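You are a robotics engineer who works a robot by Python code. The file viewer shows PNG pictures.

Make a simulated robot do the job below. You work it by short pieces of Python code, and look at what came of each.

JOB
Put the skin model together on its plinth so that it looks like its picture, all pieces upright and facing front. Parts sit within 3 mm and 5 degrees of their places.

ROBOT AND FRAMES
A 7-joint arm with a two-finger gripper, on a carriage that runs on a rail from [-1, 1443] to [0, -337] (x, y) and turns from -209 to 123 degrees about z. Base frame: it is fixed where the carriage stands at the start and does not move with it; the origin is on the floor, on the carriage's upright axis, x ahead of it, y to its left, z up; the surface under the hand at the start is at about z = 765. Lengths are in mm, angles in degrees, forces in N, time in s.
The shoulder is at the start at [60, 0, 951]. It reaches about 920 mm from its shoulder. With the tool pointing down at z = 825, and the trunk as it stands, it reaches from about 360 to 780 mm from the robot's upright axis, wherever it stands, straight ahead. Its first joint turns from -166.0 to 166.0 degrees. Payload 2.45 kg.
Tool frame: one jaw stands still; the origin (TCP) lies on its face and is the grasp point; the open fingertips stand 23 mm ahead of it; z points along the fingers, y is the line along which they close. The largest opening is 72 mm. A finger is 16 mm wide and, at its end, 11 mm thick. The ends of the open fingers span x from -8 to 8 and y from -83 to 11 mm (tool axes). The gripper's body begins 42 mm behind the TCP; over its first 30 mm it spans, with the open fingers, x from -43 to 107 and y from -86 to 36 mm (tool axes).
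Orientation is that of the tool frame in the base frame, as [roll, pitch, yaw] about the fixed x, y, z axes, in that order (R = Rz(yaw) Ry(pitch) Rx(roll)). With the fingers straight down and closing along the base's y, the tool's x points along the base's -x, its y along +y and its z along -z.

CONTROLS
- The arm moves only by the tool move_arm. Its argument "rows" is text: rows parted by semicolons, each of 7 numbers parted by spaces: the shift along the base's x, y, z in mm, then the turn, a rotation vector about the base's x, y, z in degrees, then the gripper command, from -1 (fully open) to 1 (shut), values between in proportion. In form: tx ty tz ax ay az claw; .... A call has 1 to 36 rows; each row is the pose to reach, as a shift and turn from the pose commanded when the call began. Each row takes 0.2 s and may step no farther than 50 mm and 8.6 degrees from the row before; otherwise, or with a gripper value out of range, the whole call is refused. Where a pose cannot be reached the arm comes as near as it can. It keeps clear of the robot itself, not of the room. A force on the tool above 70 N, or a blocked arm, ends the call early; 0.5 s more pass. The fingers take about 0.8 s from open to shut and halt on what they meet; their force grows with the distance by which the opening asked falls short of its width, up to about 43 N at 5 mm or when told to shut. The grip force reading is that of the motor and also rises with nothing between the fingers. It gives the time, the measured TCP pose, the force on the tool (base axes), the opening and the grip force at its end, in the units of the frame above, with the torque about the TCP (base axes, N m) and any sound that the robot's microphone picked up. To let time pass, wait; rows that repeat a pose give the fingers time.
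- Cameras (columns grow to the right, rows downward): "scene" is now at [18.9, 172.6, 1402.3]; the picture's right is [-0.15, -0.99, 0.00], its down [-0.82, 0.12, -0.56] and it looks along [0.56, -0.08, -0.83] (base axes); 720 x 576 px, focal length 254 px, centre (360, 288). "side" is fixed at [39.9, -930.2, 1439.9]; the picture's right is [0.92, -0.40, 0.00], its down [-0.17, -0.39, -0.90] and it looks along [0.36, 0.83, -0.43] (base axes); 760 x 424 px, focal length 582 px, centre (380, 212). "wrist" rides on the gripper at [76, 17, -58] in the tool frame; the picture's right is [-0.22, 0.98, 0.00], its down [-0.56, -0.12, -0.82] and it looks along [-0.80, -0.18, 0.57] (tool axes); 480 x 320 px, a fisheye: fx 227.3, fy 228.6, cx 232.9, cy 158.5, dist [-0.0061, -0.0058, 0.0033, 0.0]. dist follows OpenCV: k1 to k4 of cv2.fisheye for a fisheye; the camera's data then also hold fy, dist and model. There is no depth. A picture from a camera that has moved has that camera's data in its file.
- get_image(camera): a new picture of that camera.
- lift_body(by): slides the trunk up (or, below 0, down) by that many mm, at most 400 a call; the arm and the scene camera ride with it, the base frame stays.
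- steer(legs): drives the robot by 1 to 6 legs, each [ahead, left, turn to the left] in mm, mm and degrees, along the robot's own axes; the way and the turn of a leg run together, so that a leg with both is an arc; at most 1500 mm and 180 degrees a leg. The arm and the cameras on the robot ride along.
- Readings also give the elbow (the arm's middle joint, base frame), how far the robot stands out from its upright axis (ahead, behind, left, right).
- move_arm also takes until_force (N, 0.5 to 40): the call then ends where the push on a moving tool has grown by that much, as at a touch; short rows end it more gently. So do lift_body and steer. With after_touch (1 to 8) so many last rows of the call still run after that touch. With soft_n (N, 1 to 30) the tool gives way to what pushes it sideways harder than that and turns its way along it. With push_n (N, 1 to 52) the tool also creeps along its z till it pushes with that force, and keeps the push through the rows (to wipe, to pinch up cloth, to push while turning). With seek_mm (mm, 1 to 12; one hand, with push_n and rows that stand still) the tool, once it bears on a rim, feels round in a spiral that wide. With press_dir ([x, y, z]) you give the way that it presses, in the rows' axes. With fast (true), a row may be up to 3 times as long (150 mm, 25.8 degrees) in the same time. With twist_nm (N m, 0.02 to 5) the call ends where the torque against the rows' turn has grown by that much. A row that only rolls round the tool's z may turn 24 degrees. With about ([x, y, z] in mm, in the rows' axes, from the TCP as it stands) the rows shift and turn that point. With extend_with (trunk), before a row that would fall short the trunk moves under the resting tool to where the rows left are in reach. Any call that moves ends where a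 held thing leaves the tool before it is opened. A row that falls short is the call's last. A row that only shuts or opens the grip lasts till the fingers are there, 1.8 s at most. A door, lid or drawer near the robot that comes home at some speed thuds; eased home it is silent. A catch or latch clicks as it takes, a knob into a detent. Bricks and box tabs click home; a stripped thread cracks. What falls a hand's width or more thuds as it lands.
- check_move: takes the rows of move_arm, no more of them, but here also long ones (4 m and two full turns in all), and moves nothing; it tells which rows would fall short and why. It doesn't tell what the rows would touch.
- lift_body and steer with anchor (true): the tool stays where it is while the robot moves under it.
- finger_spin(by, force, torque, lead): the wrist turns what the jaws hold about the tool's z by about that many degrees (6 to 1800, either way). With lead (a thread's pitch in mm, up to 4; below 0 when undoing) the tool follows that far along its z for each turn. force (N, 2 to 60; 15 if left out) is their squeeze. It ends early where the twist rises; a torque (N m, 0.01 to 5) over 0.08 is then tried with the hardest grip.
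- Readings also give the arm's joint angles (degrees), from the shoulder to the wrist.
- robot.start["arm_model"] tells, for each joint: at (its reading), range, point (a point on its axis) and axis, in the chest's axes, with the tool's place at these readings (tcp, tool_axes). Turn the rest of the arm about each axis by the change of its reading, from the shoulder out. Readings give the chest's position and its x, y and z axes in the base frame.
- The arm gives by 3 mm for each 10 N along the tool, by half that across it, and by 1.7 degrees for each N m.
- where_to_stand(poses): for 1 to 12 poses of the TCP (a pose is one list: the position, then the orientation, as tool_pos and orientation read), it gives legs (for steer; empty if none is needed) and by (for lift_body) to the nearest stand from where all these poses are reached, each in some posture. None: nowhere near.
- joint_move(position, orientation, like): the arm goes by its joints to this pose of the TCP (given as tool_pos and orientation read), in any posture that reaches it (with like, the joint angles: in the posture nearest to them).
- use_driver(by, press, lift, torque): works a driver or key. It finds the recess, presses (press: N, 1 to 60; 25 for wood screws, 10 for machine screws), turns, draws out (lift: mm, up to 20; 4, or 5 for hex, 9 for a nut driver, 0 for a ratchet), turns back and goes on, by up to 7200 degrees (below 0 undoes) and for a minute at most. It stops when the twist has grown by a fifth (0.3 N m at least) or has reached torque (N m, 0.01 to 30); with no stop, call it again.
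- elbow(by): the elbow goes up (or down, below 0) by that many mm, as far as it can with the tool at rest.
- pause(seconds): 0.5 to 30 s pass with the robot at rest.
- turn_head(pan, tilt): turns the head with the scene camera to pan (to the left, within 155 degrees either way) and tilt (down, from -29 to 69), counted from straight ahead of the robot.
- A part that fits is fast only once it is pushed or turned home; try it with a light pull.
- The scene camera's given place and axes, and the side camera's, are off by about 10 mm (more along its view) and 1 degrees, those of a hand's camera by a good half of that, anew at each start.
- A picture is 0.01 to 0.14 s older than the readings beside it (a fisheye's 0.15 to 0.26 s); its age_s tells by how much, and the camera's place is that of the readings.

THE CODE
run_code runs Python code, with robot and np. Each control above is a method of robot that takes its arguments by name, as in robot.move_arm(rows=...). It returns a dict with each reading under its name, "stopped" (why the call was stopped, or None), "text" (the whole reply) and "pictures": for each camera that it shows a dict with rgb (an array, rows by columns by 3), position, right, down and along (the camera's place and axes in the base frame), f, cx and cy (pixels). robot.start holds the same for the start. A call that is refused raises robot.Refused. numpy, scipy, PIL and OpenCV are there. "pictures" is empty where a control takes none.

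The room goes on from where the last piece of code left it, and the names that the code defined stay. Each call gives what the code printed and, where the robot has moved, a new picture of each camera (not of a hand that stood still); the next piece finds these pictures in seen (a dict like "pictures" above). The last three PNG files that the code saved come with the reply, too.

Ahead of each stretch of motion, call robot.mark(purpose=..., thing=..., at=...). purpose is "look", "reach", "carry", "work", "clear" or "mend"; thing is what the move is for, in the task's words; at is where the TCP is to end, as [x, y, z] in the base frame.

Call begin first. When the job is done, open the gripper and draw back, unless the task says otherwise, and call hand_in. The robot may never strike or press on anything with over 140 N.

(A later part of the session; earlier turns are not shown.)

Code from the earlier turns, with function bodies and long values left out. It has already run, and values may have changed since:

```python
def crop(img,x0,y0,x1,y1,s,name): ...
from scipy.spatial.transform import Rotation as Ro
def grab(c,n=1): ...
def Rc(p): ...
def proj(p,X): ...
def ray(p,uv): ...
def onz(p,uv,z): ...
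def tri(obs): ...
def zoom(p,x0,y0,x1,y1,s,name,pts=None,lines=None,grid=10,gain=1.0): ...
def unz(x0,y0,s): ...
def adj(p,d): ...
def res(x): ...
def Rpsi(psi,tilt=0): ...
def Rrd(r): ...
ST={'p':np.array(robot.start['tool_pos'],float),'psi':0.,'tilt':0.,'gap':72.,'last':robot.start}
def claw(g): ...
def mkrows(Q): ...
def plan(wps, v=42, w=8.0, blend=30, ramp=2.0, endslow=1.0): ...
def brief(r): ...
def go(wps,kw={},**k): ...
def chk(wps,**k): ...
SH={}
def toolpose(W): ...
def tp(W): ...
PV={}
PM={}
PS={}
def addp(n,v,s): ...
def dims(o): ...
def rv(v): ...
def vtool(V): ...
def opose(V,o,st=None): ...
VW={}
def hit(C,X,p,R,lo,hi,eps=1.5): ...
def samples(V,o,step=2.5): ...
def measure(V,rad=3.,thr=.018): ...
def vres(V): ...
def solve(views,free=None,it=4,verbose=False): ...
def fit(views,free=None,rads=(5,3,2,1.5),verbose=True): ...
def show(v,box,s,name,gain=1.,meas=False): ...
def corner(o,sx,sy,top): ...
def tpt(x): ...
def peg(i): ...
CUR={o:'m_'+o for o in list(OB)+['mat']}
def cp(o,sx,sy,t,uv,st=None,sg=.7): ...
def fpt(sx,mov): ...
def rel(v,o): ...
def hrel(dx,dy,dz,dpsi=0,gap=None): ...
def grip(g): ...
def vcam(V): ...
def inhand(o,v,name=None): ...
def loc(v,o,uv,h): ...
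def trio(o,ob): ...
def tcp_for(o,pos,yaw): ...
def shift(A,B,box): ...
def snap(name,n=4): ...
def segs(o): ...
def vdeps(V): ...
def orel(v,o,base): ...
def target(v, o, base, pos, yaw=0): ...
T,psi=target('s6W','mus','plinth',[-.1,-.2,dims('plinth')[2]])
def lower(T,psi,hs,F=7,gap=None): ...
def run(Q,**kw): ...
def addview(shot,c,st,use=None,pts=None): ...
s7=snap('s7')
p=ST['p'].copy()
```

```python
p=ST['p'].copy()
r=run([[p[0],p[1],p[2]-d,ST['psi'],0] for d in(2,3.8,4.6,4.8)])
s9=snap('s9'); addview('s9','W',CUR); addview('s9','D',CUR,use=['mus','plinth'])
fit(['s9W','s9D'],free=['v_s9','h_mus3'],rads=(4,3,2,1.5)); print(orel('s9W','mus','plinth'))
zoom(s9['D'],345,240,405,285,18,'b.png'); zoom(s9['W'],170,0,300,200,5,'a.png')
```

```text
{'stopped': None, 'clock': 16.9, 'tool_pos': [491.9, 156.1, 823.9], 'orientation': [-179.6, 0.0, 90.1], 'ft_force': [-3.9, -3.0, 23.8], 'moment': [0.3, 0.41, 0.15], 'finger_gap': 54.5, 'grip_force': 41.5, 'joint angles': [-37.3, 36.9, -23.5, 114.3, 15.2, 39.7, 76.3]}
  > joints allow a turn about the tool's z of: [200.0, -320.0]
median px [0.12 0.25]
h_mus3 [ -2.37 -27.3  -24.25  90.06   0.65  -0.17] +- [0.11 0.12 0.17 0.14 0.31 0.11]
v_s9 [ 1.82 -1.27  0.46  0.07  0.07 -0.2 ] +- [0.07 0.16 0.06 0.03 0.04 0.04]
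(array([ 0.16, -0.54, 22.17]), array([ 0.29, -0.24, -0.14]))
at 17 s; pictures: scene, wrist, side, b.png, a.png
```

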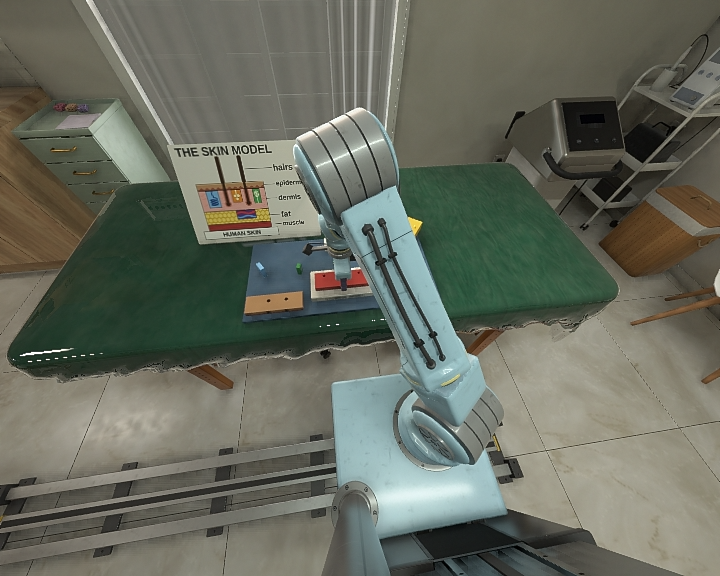

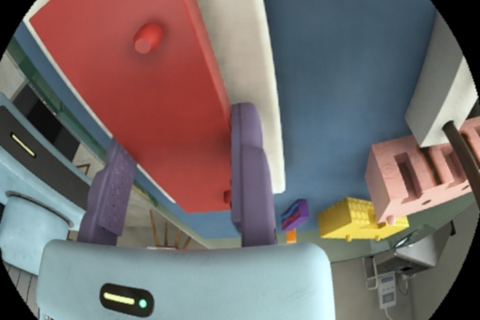

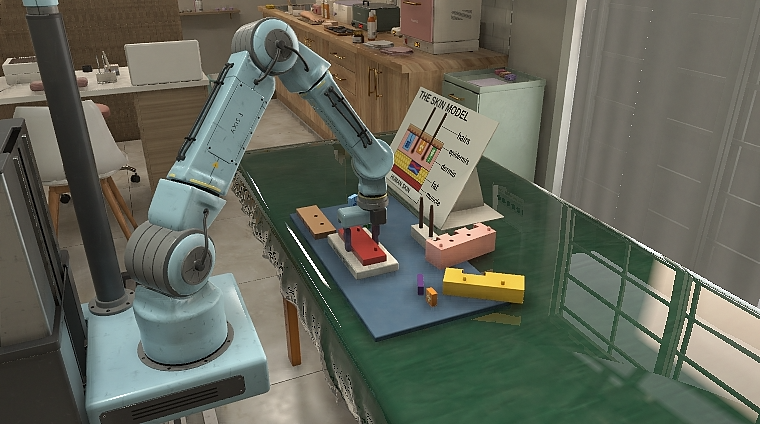

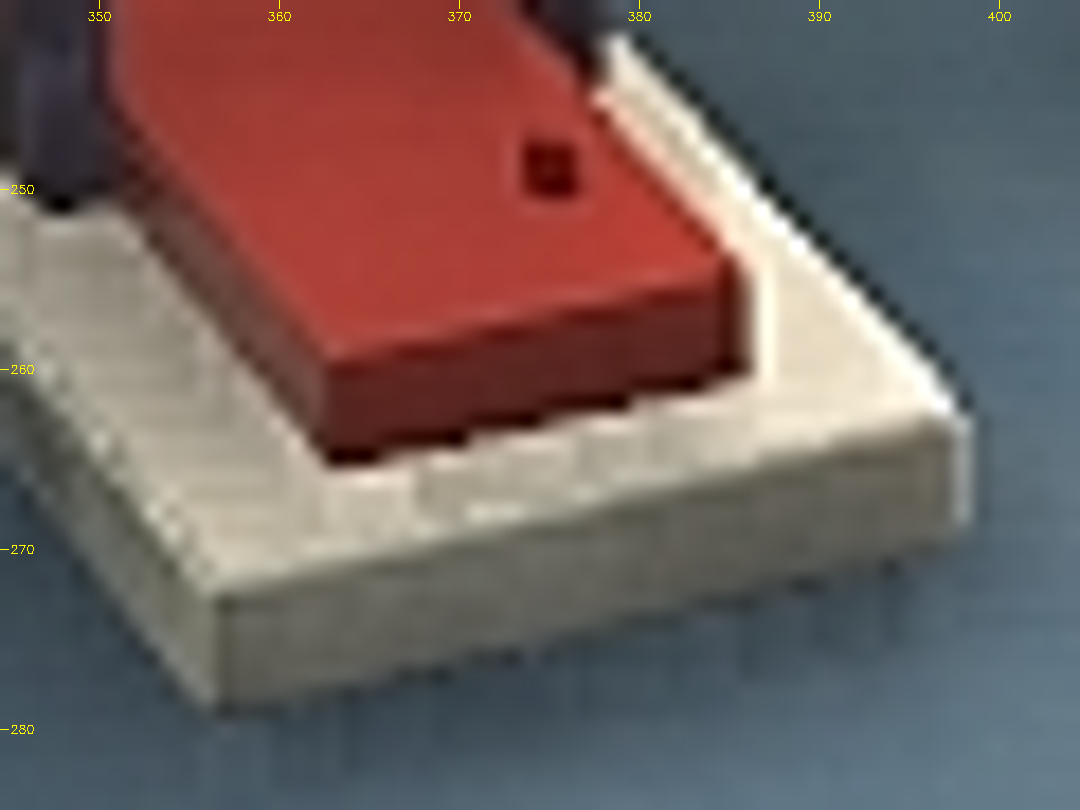

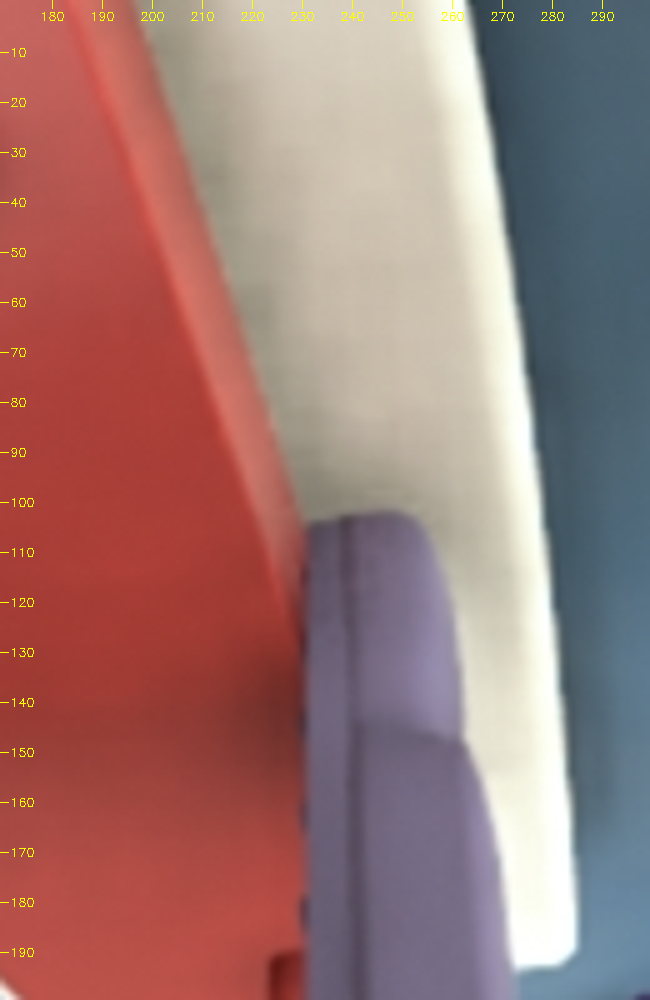

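```python
def plan(wps,v=42,w=8.0,blend=30,r0=1.5,r1=2.6):
    W=[np.r_[ST['p'],ST['psi'],ST['gap'],ST['tilt']]]+[np.array(list(q)+[0]*(6-len(q)),float) for q in wps]
    vs=list(v) if hasattr(v,'__len__') else [v]*len(wps)
    pts=[W[0]]; sp=[]
    for i in range(1,len(W)-1):
        la=np.linalg.norm((W[i]-W[i-1])[:3])+1e-9; lb=np.linalg.norm((W[i+1]-W[i])[:3])+1e-9
        bl=blend[i-1] if hasattr(blend,'__len__') else blend
        ba,bb=bl if hasattr(bl,'__len__') else (bl,bl)
        A=W[i]+(W[i-1]-W[i])*min(.5,ba/la); B=W[i]+(W[i+1]-W[i])*min(.5,bb/lb)
        for t in np.linspace(0,1,16): pts.append((1-t)**2*A+2*t*(1-t)*W[i]+t*t*B); sp.append(vs[i-1]*(1-t)+vs[i]*t)
    pts.append(W[-1]); sp.append(vs[-1]); pts=np.array(pts); d=np.diff(pts,axis=0)
    cost=np.maximum.reduce([np.linalg.norm(d[:,:3],axis=1)/np.array(sp),np.hypot(d[:,3],d[:,5])/w,abs(d[:,4])/18])+1e-9
    S=np.r_[0,np.cumsum(cost)]; L=S[-1]
    n=int(np.ceil(L+r0/2+r1*.6+.01))
    t=np.linspace(0,n,n*50+1); vel=np.minimum(1,np.minimum(t/r0,((n-t)/r1)**1.5)); u=np.r_[0,np.cumsum((vel[1:]+vel[:-1])/2)]; u=u/u[-1]*L
    u=u[50::50]
    return np.array([np.interp(u,S,pts[:,k]) for k in range(6)]).T
def place_state(o,v,name=None):
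    V=VW[v]; q,Q=opose(V,o); name=name or 'w_'+o
    addp(name,[*q,Ro.from_matrix(Q).as_euler('zyx',degrees=True)[0],0,0],[2,2,2,1,.1,.1]); CUR[o]=name
def grasp_pose(o,side,yl,ztip,clear=3.):
    # fixed finger on front (side=-1) or back (+1); ztip: finger tip height over the part's bottom
    p,R=opose(None,o,CUR[o]); th=Ro.from_matrix(R).as_euler('zyx',degrees=True)[0]
    return p+R@np.array([side*(dims(o)[0]/2+clear),yl,ztip+23]),(th-side*90+180)%360-180
place_state('mus','s9W')
G,psi=grasp_pose('fat',-1,12,10,3.5); print(G,psi)
p=ST['p'].copy()
robot.mark(purpose='clear',thing='muscle layer',at=[float(p[0]+3),float(p[1]),880.])
pre=[[p[0],p[1],820,ST['psi'],0],[p[0],p[1],823.5,ST['psi'],52],[p[0],p[1],824,ST['psi'],62],[p[0]+1,p[1],824.3,ST['psi'],66],[p[0]+2.5,p[1],826,ST['psi'],66]]
def chain(pre,wps,**k):
    sv=dict(ST); q=pre[-1]; ST.update(p=np.array(q[:3],float),psi=q[3],gap=q[4]); Q=plan(wps,**k); ST.update(sv)
    return [np.array(list(x)+[0]*(6-len(x)),float) for x in pre]+list(Q)
def chkQ(Q):
    Q=np.array(Q); print(len(Q),'rows',robot.check_move(rows=mkrows(Q[np.unique(np.linspace(0,len(Q)-1,min(36,len(Q))).astype(int))]))['text'])
Q=chain(pre,[[p[0]+3,p[1],885,ST['psi'],66],[G[0],G[1],885,psi,66],[*G,psi,66]],v=[30,42,22],blend=[(28,50),(50,28)])
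chkQ(Q)
robot.mark(purpose='clear',thing='muscle layer',at=[float(v) for v in pre[-1][:3]])
run(Q[:5])
robot.mark(purpose='reach',thing='fat layer',at=[float(v) for v in G])
run(Q[5:])
s10=snap('s10'); addview('s10','W',CUR); addview('s10','D',CUR,use=['mus','plinth','mat','epi']); addview('s10','S',CUR,use=['mus','plinth','epi'])
fit(['s10W'],free=['v_s10'],rads=(6,4,3,2,1.5)); print(rel('s10W','fat'))
show('s10W',(0,0,480,250),3,'a.png'); show('s10D',(315,195,415,290),10,'b.png'); show('s10S',(300,250,390,310),12,'c.png')
```

```text
[665.62 -64.33 811.48] -36.23598344472791
19 rows every row is in reach
{'stopped': None, 'clock': 18.5, 'tool_pos': [496.2, 156.3, 824.7], 'orientation': [179.9, 0.2, 90.0], 'ft_force': [-0.4, 0.5, -0.1], 'moment': [-0.03, 0.0, 0.03], 'finger_gap': 66.2, 'grip_force': 0.0, 'joint angles': [-37.5, 36.8, -23.8, 114.0, 15.0, 39.7, 76.5]}
  > joints allow a turn about the tool's z of: [200.0, -310.0]
{'stopped': None, 'clock': 21.6, 'tool_pos': [664.7, -63.9, 809.0], 'orientation': [180.0, 0.1, 143.7], 'ft_force': [-0.5, -0.9, 0.3], 'moment': [-0.02, 0.0, 0.0], 'finger_gap': 66.2, 'grip_force': 0.0, 'joint angles': [0.5, 51.4, -9.7, 80.4, -5.2, 57.2, 7.8]}
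  > joints allow a turn about the tool's z of: [250.0, -210.0]
median px [0.16]
v_s10 [ 1.11 -0.63  3.33  0.02  0.29 -0.2 ] +- [0.05 0.06 0.08 0.07 0.08 0.05]
(array([-12.65, -31.  , -34.39]), array([-89.7 ,  -0.14,   0.06]))
at 22 s; pictures: scene, wrist, side, a.png, b.png, c.png
```

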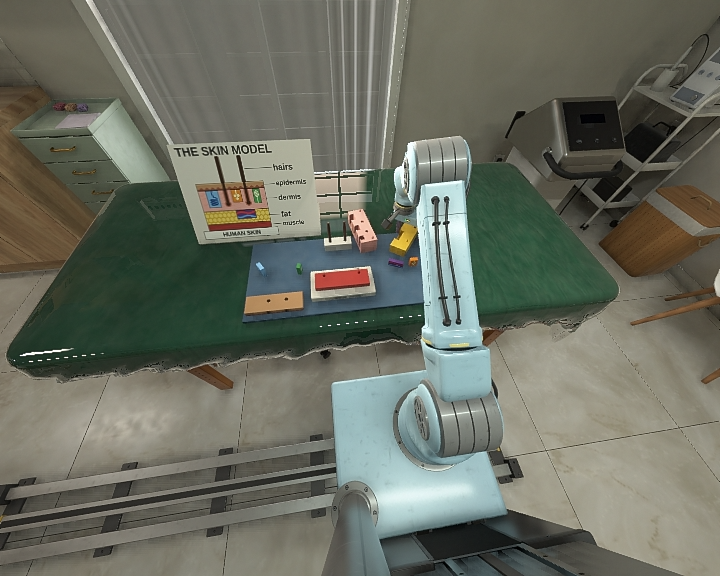

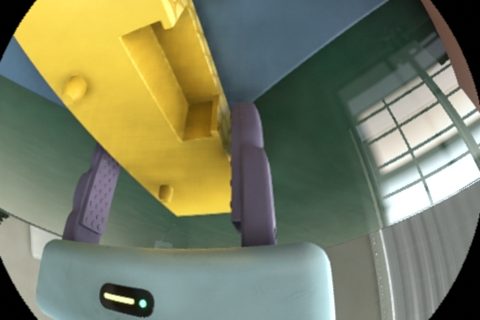

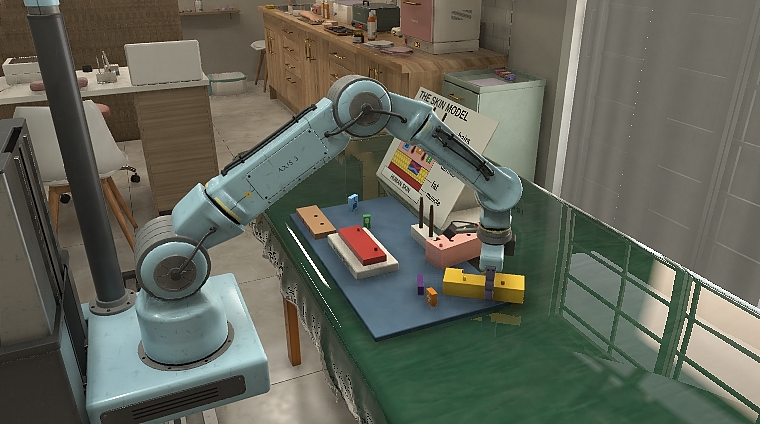

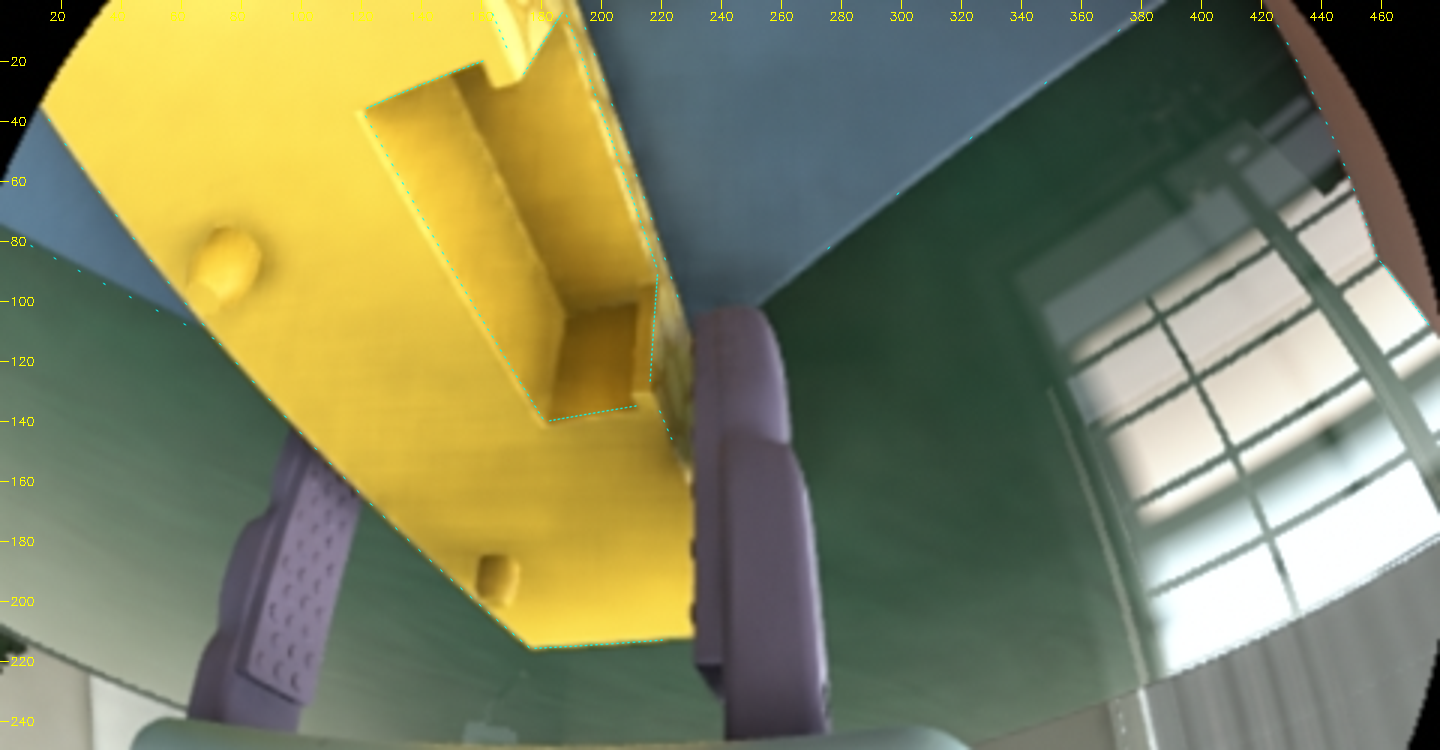

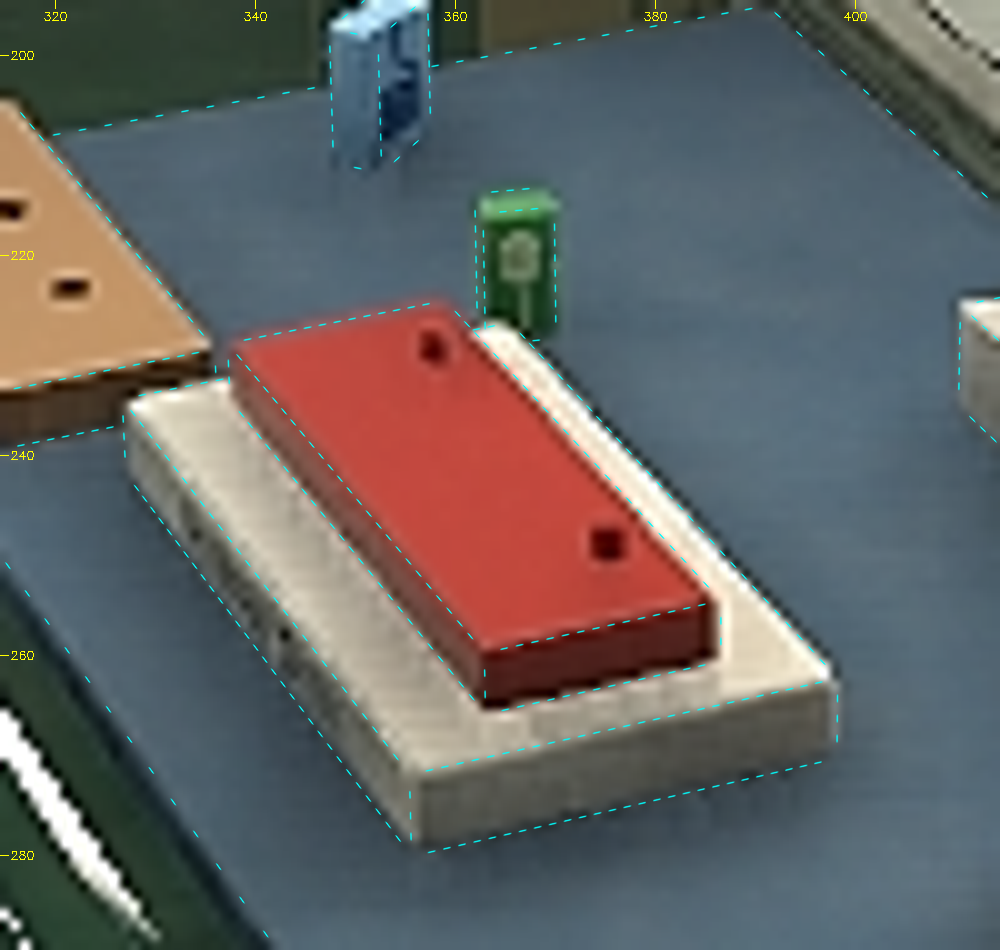

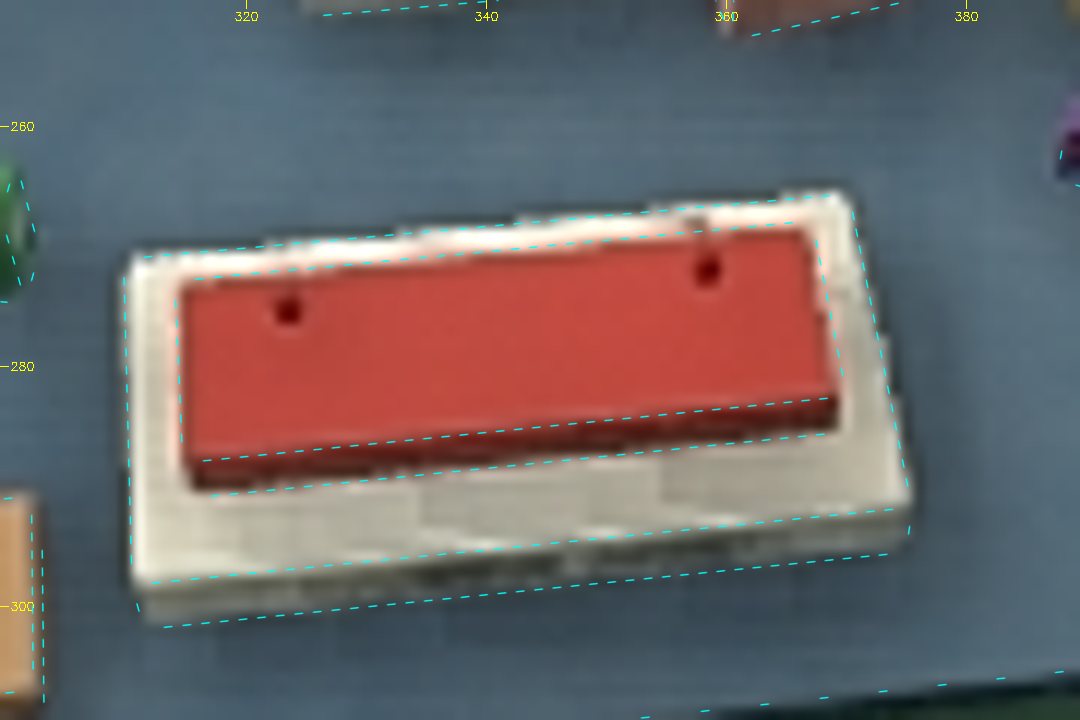

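```python
def close_in(dy,w,dpsi=0,dx=0,dz=0):
    g0=ST['gap']; return run([hrel(dx*.6,dy*.6,dz*.6,dpsi*.6,(g0+w)/2),hrel(dx,dy,dz,dpsi,w+1),hrel(dx,dy,dz,dpsi,0)])
r=close_in(-3.2,55,.3)
s11=snap('s11'); inhand('fat','s10W'); PV['h_fat'][1]=-27.3; PV['h_fat'][3]=-90; PM['h_fat'][:]=PV['h_fat']
addview('s11','W',CUR); fit(['s11W'],free=['v_s11','h_fat'],rads=(6,4,3,2,1.5))
assert 52<r['finger_gap']<57
wm=PV['w_mus']
T,psi=tcp_for('fat',[wm[0],wm[1],wm[2]+dims('mus')[2]],wm[3]); print(T,psi)
p=ST['p']
wp=[[p[0],p[1],890,ST['psi'],0],[T[0],T[1],900,psi,0],[T[0],T[1],T[2]+14,psi,0]]
Q=plan(wp,v=[28,40,18],blend=[(25,45),(45,18)]); chkQ(Q)
def boxpts(d,n=9):
    g=np.array(np.meshgrid(np.linspace(-.5,.5,n),np.linspace(-.5,.5,2*n),np.linspace(0,1,5))).reshape(3,-1).T; return g*d
HAIR={'hR':[631.5,132,778,892],'hL':[631.5,182,778,892]}
def clearance(Q,held=None,skip=()):
    out={}; Q=np.array(Q); Q=np.vstack([np.r_[ST['p'],ST['psi'],ST['gap'],0],Q]); Q=np.array([np.interp(np.arange(0,len(Q)-.99,.25),np.arange(len(Q)),Q[:,k]) for k in range(6)]).T
    for i,q in enumerate(Q):
        g=max(q[4],dims(held)[0]) if held else q[4]
        Ps={'fix':boxpts([16,14,65],4)+[0,7,-23],'mov':boxpts([16,14,65],4)+[0,-g-8,-23],'body':boxpts([86,122,60])+[0,-25,42],'cam':boxpts([64,50,40],5)+[-75,15,42]}
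        if held: h=PV[CUR[held]]; Ps['held']=boxpts(dims(held))@rv([0,0,h[3]]).T+h[:3]
        for k,Pt in Ps.items():
            X=Pt@rv([0,0,q[3]]).T+q[:3]
            for o in list(CUR)+list(HAIR):
                if o==held or o in skip or o=='mat': continue
                if o in HAIR: hh=HAIR[o]; p=np.array(hh[:3]); R=np.eye(3); d=np.array([9,9,hh[3]-hh[2]])
                else: p,R=opose(None,o,CUR[o]); d=dims(o)
                L=(X-p)@R-[0,0,d[2]/2]; ds=np.linalg.norm(np.maximum(abs(L)-d/2,0),axis=1).min()
                if ds<out.get(o,(40,))[0]: out[o]=(round(float(ds),1),k,i/4)
    print(out); return out
clearance(Q,'fat')
```

```text
{'stopped': None, 'clock': 22.9, 'tool_pos': [660.8, -68.1, 809.7], 'orientation': [179.9, 0.1, 144.1], 'ft_force': [0.3, -0.6, 0.3], 'moment': [0.02, -0.03, -0.02], 'finger_gap': 54.3, 'grip_force': 41.9, 'joint angles': [0.8, 51.2, -9.6, 80.8, -5.2, 56.9, 7.3]}
  > joints allow a turn about the tool's z of: [250.0, -210.0]
median px [0.15]
h_fat [-13.43 -25.45 -30.52 -90.61   1.74   0.31] +- [0.1  0.08 0.08 0.12 0.12 0.08]
v_s11 [ 0.59 -0.51  1.92  0.04  0.04 -0.18] +- [0.45 0.36 0.32 0.17 0.18 0.14]
[441.19 170.64 846.24] 90.51004663588225
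22 rows every row is in reach
{'der': (25.5, 'cam', 0.0), 'ves': (37.1, 'held', 0.0), 'ora': (31.8, 'held', 0.0), 'hR': (34.9, 'held', 13.75), 'mus': (14.0, 'held', 22.0), 'plinth': (31.1, 'held', 22.0)}
at 23 s; pictures: scene, wrist, side
```

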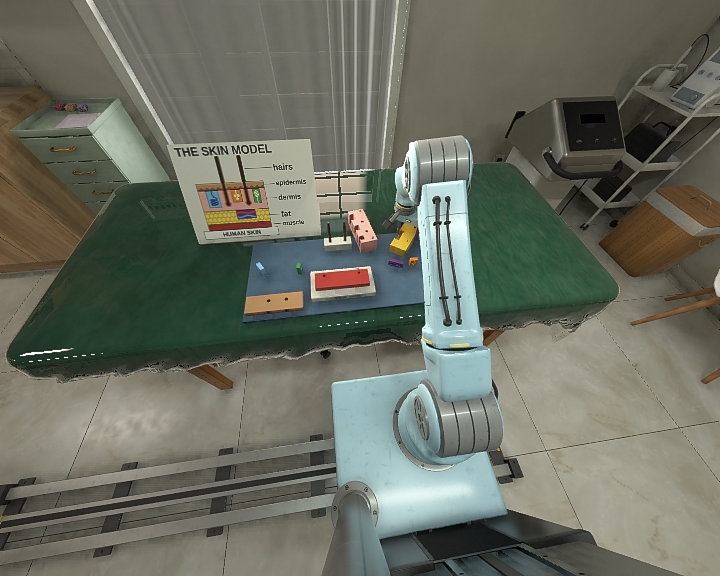

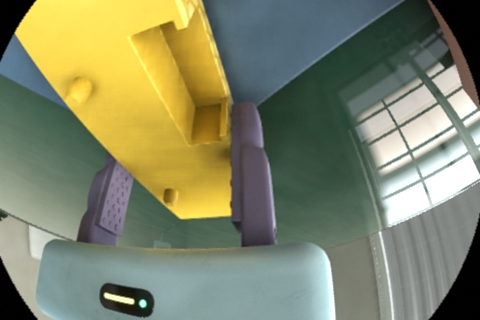

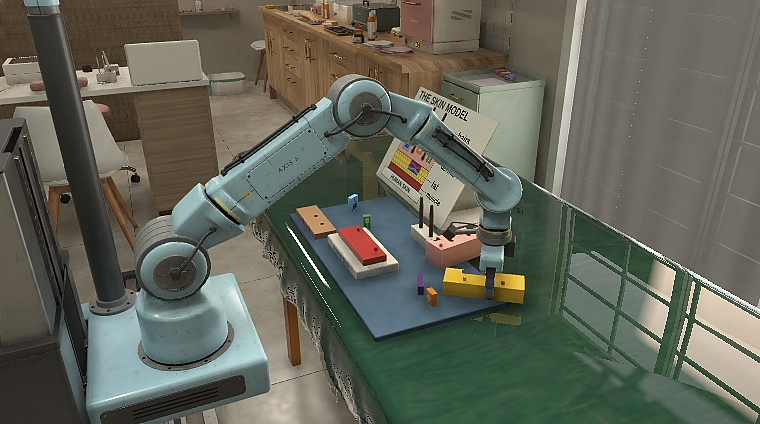

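```python
PV['lip'][:]=[3,3]; PM['lip'][:]=[3,3]; PS['v_s10'][2]=3
PS['h_fat']=np.array([3,1,3,.4,.5,.5]); PV['h_fat'][1:]=[-27,-31,-90,0.3,0]
PS['w_mus']=np.array([.3,.3,.3,.15,.1,.1])
ALL=[v for v in VW if v[:2] not in('s7','s8')]
for V in VW.values(): V['lin']=(V['p']['rgb']/255.)**1.5
fit(ALL,rads=(3,2,1.5,1.5))
print(rel('s10W','fat'))
for k in SH:
    if 'cmd' in SH[k] and k+'W' in ALL:
        p,R=vtool(VW[k+'W']); print(k,p-SH[k]['cmd'][:3],p-SH[k]['r']['tool_pos'],(Ro.from_matrix(R)*Rpsi(SH[k]['cmd'][3]).inv()).as_rotvec(degrees=True))
show('s11W',(0,0,300,240),4.5,'a.png'); zoom(s11['W'],115,0,245,160,7,'b.png')
```

```text
median px [0.13 0.1  0.08 0.09 0.12 0.12 0.11 0.09 0.18 0.18 0.1  0.2  0.12 0.12 0.14 0.12]
cS [-2.42  5.18 11.49 -1.21 -0.1   0.77] +- [1.78 2.72 2.35 0.16 0.17 0.14]
cD [ 0.32  4.9  -5.17  0.25  0.23 -0.04] +- [2.21 2.26 2.07 0.08 0.07 0.11]
cW [-1.8  -0.15  2.3  -0.26  0.28  0.37] +- [0.37 0.35 0.5  0.08 0.09 0.12]
zm [778.1] +- [0.44]
d_plinth [ 99.09 187.91  20.27] +- [0.2  0.49 0.14]
m_plinth [466.41 157.94  -0.22] +- [0.32 0.42 0.11]
d_mus [ 55.   160.    15.17] +- [4.   4.   0.16]
m_mus [464.   -65.41 176.09] +- [0.32 0.35 0.12]
d_fat [ 55.   160.    31.54] +- [4.  4.  0.1]
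m_fat [ 637.32  -82.15 -126.2 ] +- [0.4  0.38 0.12]
d_der [ 55.  160.   49.6] +- [4.   4.   0.12]
m_der [674.57  69.43 -80.44] +- [0.37 0.4  0.12]
d_epi [ 55.   160.    15.89] +- [4.   4.   0.34]
m_epi [421.53 356.58  -0.14] +- [0.61 0.84 0.21]
d_ves [11.9  47.02 21.46] +- [0.18 0.41 0.16]
m_ves [524.99 -21.05 -25.29] +- [0.32 0.35 0.25]
d_ora [11.9  23.51 29.31] +- [0.18 0.23 0.14]
m_ora [521.02 -76.71   0.27] +- [0.35 0.34 0.59]
d_gre [11.78 17.91 36.32] +- [1.8  1.99 2.31]
m_gre [531.41 283.89  77.82] +- [1.46 1.16 7.31]
d_blu [14.21 29.46 39.12] +- [1.06 2.08 0.97]
m_blu [540.7  400.72 132.45] +- [1.01 1.65 3.18]
d_stand [33.91 89.69 27.44] +- [0.22 0.76 0.11]
m_stand [631.03 157.19  -0.17] +- [0.44 0.51 0.18]
d_mat [296.61 575.33   8.  ] +- [0.52 1.19 3.  ]
m_mat [525.69 156.13  -0.03] +- [0.39 0.57 0.1 ]
slab [ 54.99 159.76] +- [0.1  0.22]
n_fat [-22.07  48.92  15.81  24.39] +- [0.25 0.16 0.07 0.24]
n_der [ 47.66  30.76  15.62  40.03 -10.48  21.91  15.74  30.14 -57.86  18.91  15.97  35.22] +- [0.8  1.57 0.99 0.43 0.21 0.33 0.48 0.3  0.14 0.23 0.41 0.26]
pegs_plinth [ 13.72  65.47  13.7  -66.11   4.47] +- [0.52 0.8  0.46 0.71 0.51]
v_s0 [-0.15  0.58  0.02  0.13  0.08 -0.03] +- [0.65 0.6  0.66 0.11 0.13 0.1 ]
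v_s1 [-0.25 -1.49  1.53  0.13  0.01 -0.64] +- [0.54 0.48 0.58 0.09 0.11 0.09]
v_s2 [-1.14 -4.64  4.38  0.23  0.32 -1.35] +- [0.41 0.45 0.39 0.09 0.09 0.09]
fing [ 7.51 22.72  1.05  0.55] +- [0.2  0.55 0.35 0.51]
v_s3 [ 0.07 -0.12 -0.28 -0.03 -0.01 -0.04] +- [0.39 0.42 0.35 0.09 0.09 0.09]
iW [-0.05 -0.02 -0.03 -0.05  0.  ] +- [0.22 0.1  0.28 0.25 0.  ]
iS [-0.21  0.05 -0.03] +- [0.49 0.48 0.49]
iD [ 0.15 -0.03 -0.01] +- [0.94 0.5  0.5 ]
h_mus [ -2.18 -27.25 -24.01  89.86   0.57   0.06] +- [0.33 0.35 0.54 0.22 0.48 0.18]
v_s4 [ 0.16 -0.09 -1.2   0.01  0.02  0.  ] +- [0.39 0.42 0.34 0.08 0.08 0.08]
lip [3.05 3.  ] +- [0.09 1.  ]
h_mus2 [ -2.4  -27.16 -24.02  89.78   0.62   0.08] +- [0.32 0.3  0.48 0.17 0.31 0.13]
v_s6 [-0.4  -0.02  0.33 -0.02  0.09  0.11] +- [0.39 0.43 0.34 0.08 0.08 0.08]
h_mus3 [ -2.36 -27.13 -24.12  89.97   0.53  -0.08] +- [0.32 0.3  0.47 0.19 0.32 0.13]
v_s9 [ 1.39 -0.92  0.15  0.03  0.02 -0.14] +- [0.39 0.45 0.33 0.08 0.08 0.08]
w_mus [466.64 157.54 800.64  -0.13  -0.     0.01] +- [0.26 0.28 0.28 0.14 0.09 0.1 ]
v_s10 [ 0.6  -0.39  3.2   0.03  0.18 -0.15] +- [0.5  0.5  0.35 0.1  0.1  0.1 ]
h_fat [-12.13 -27.13 -32.11 -90.1    0.13  -0.08] +- [0.37 0.29 0.48 0.14 0.15 0.11]
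v_s11 [ 0.69 -0.16  1.44  0.02  0.03 -0.08] +- [0.64 0.56 0.45 0.18 0.18 0.15]
(array([-12.47, -30.93, -34.57]), array([-89.71,  -0.05,  -0.02]))
s6 [-0.35 -2.07  0.87] [ 0.82 -1.57  1.1 ] [-0.05 -0.15 -0.09]
s9 [ 0.04 -2.36  9.99] [ 1.89 -0.79  0.49] [ 0.    0.35 -0.1 ]
s10 [ 0.13 -0.41  1.19] [ 1.05 -0.83  3.68] [ 0.05  0.03 -0.26]
s11 [-1.13 -1.36 -0.25] [ 1.8  -0.17  1.53] [ 0.03 -0.15 -0.09]
at 23 s; pictures: a.png, b.png
```

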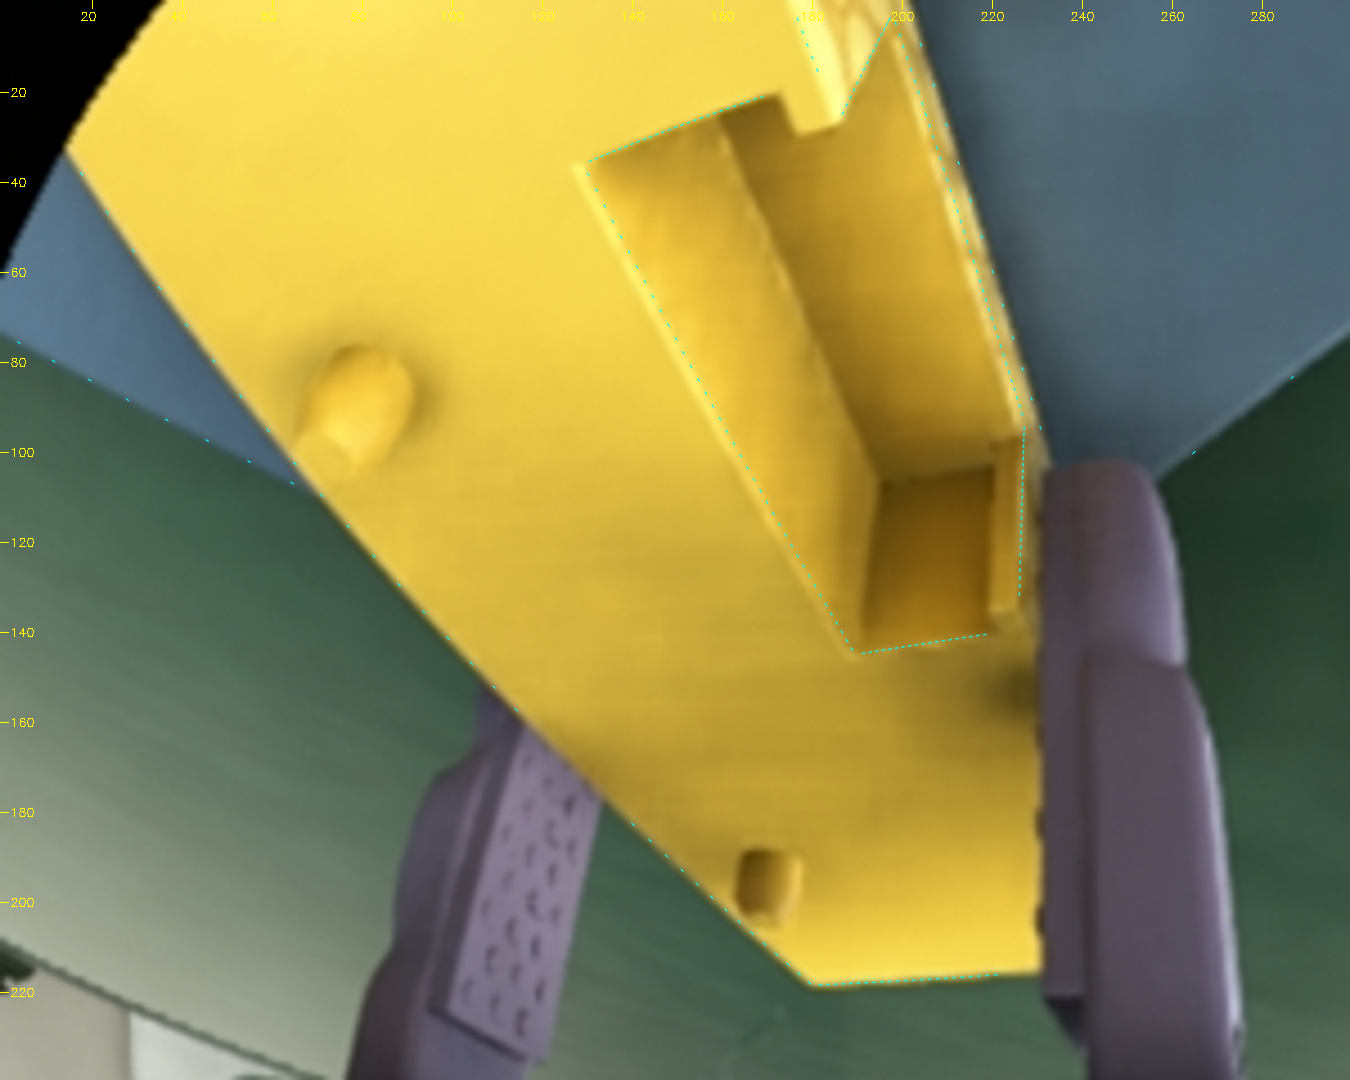

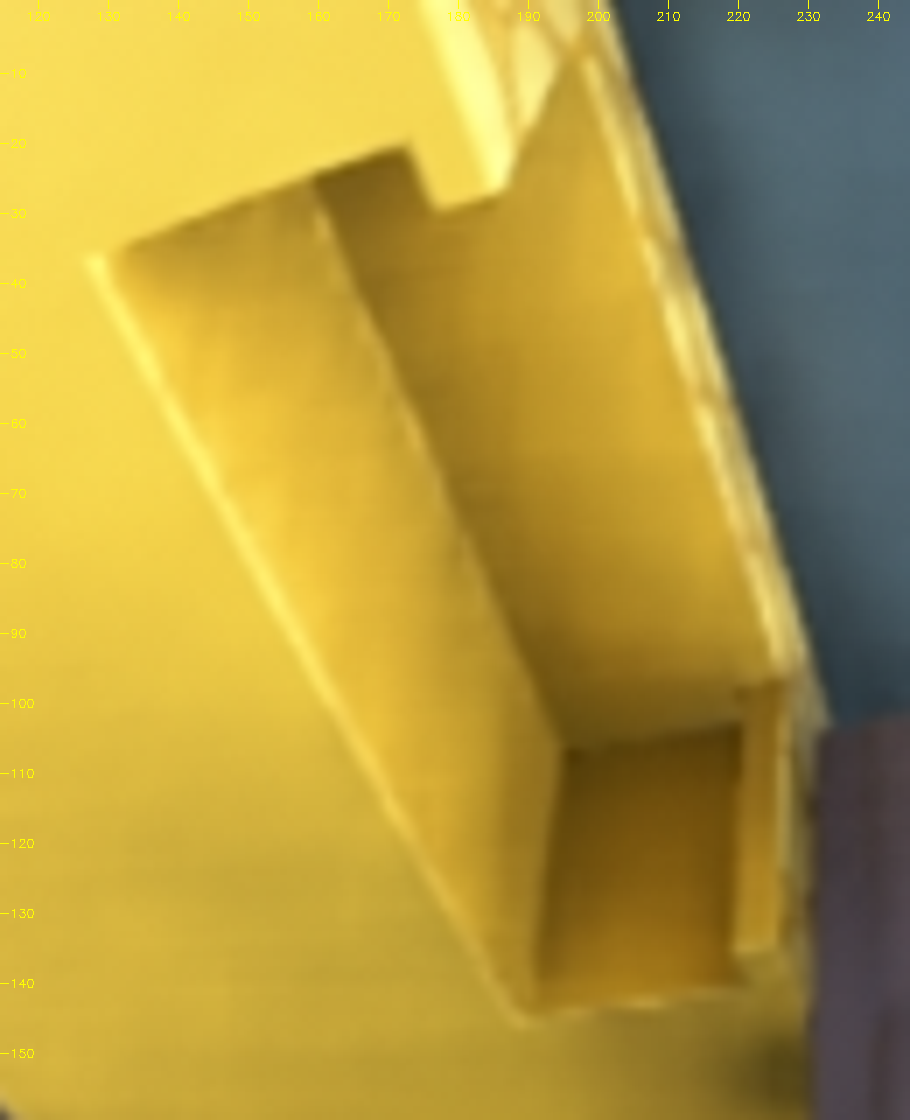

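```python
z7=unz(115,0,7); H=dims('fat')[2]
for q in[(408,143),(437,212),(505,190),(115,252),(85,255),(533,1012),(748,985),(737,953),(782,948)]: print(loc('s11W','fat',z7(*q),H))
wm=PV['w_mus']
T,psi=tcp_for('fat',[wm[0],wm[1],wm[2]+dims('mus')[2]],wm[3]); print(T,psi)
p=ST['p']
wp=[[p[0],p[1],890,ST['psi'],0],[T[0],T[1],900,psi,0],[T[0],T[1],T[2]+14,psi,0]]
robot.mark(purpose='carry',thing='fat layer',at=[float(v) for v in T])
r=go(wp,v=[28,40,18],blend=[(25,45),(45,18)])
def settle():
    r=robot.pause(seconds=.5); ST['last']=r; return r
settle()
s12=snap('s12'); addp('h_fat2',PV['h_fat'],[.3,.2,.3,.2,.2,.3]); CUR['fat']='h_fat2'
addview('s12','W',CUR); addview('s12','D',CUR,use=['mus','fat']); addview('s12','S',CUR,use=['mus','fat'])
fit(['s12W'],free=['v_s12','h_fat2'],rads=(6,4,3,2,1.5)); print(orel('s12W','fat','mus'))
show('s12W',(0,0,480,250),3,'a.png'); show('s12D',(315,195,415,290),10,'b.png'); show('s12S',(300,250,390,310),12,'c.png')
```

```text
[-25.02 -46.45  31.54]
[-25.07 -43.41  31.54]
[-27.8  -43.49  31.54]
[-12.29 -46.41  31.54]
[-11.04 -46.79  31.54]
[-12.33   2.01  31.54]
[-24.89   2.53  31.54]
[-25.    -0.18  31.54]
[-27.46  -0.03  31.54]
[439.52 169.68 847.91] 89.97638185218455
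FULL RESYNC
{'stopped': 'stopped in row 5: the held thing left the tool; the commanded pose is now the measured one', 'clock': 24.2, 'tool_pos': [640.5, -44.1, 886.2], 'orientation': [179.9, 0.2, 157.0], 'ft_force': [-1.1, -0.1, -0.2], 'moment': [0.0, -0.02, 0.01], 'finger_gap': 0.3, 'grip_force': 19.3, 'joint angles': [-0.1, 41.7, -7.3, 84.8, -11.0, 63.0, -3.0]}
  > joints allow a turn about the tool's z of: [270.0, -200.0]
  > stopped in row 5: the held thing left the tool; the commanded pose is now the measured one
median px [0.16]
h_fat2 [-12.3  -27.56 -32.12 -90.07   0.28  -0.09] +- [0.23 0.1  0.23 0.17 0.17 0.25]
v_s12 [ 0.05 -0.06  0.76  0.06 -0.02  0.01] +- [0.39 0.23 0.42 0.12 0.14 0.1 ]
(array([ 152.39, -222.05,   54.89]), array([-113.08,   -0.28,    0.42]))
at 25 s; pictures: scene, wrist, side, a.png, b.png, c.png
```

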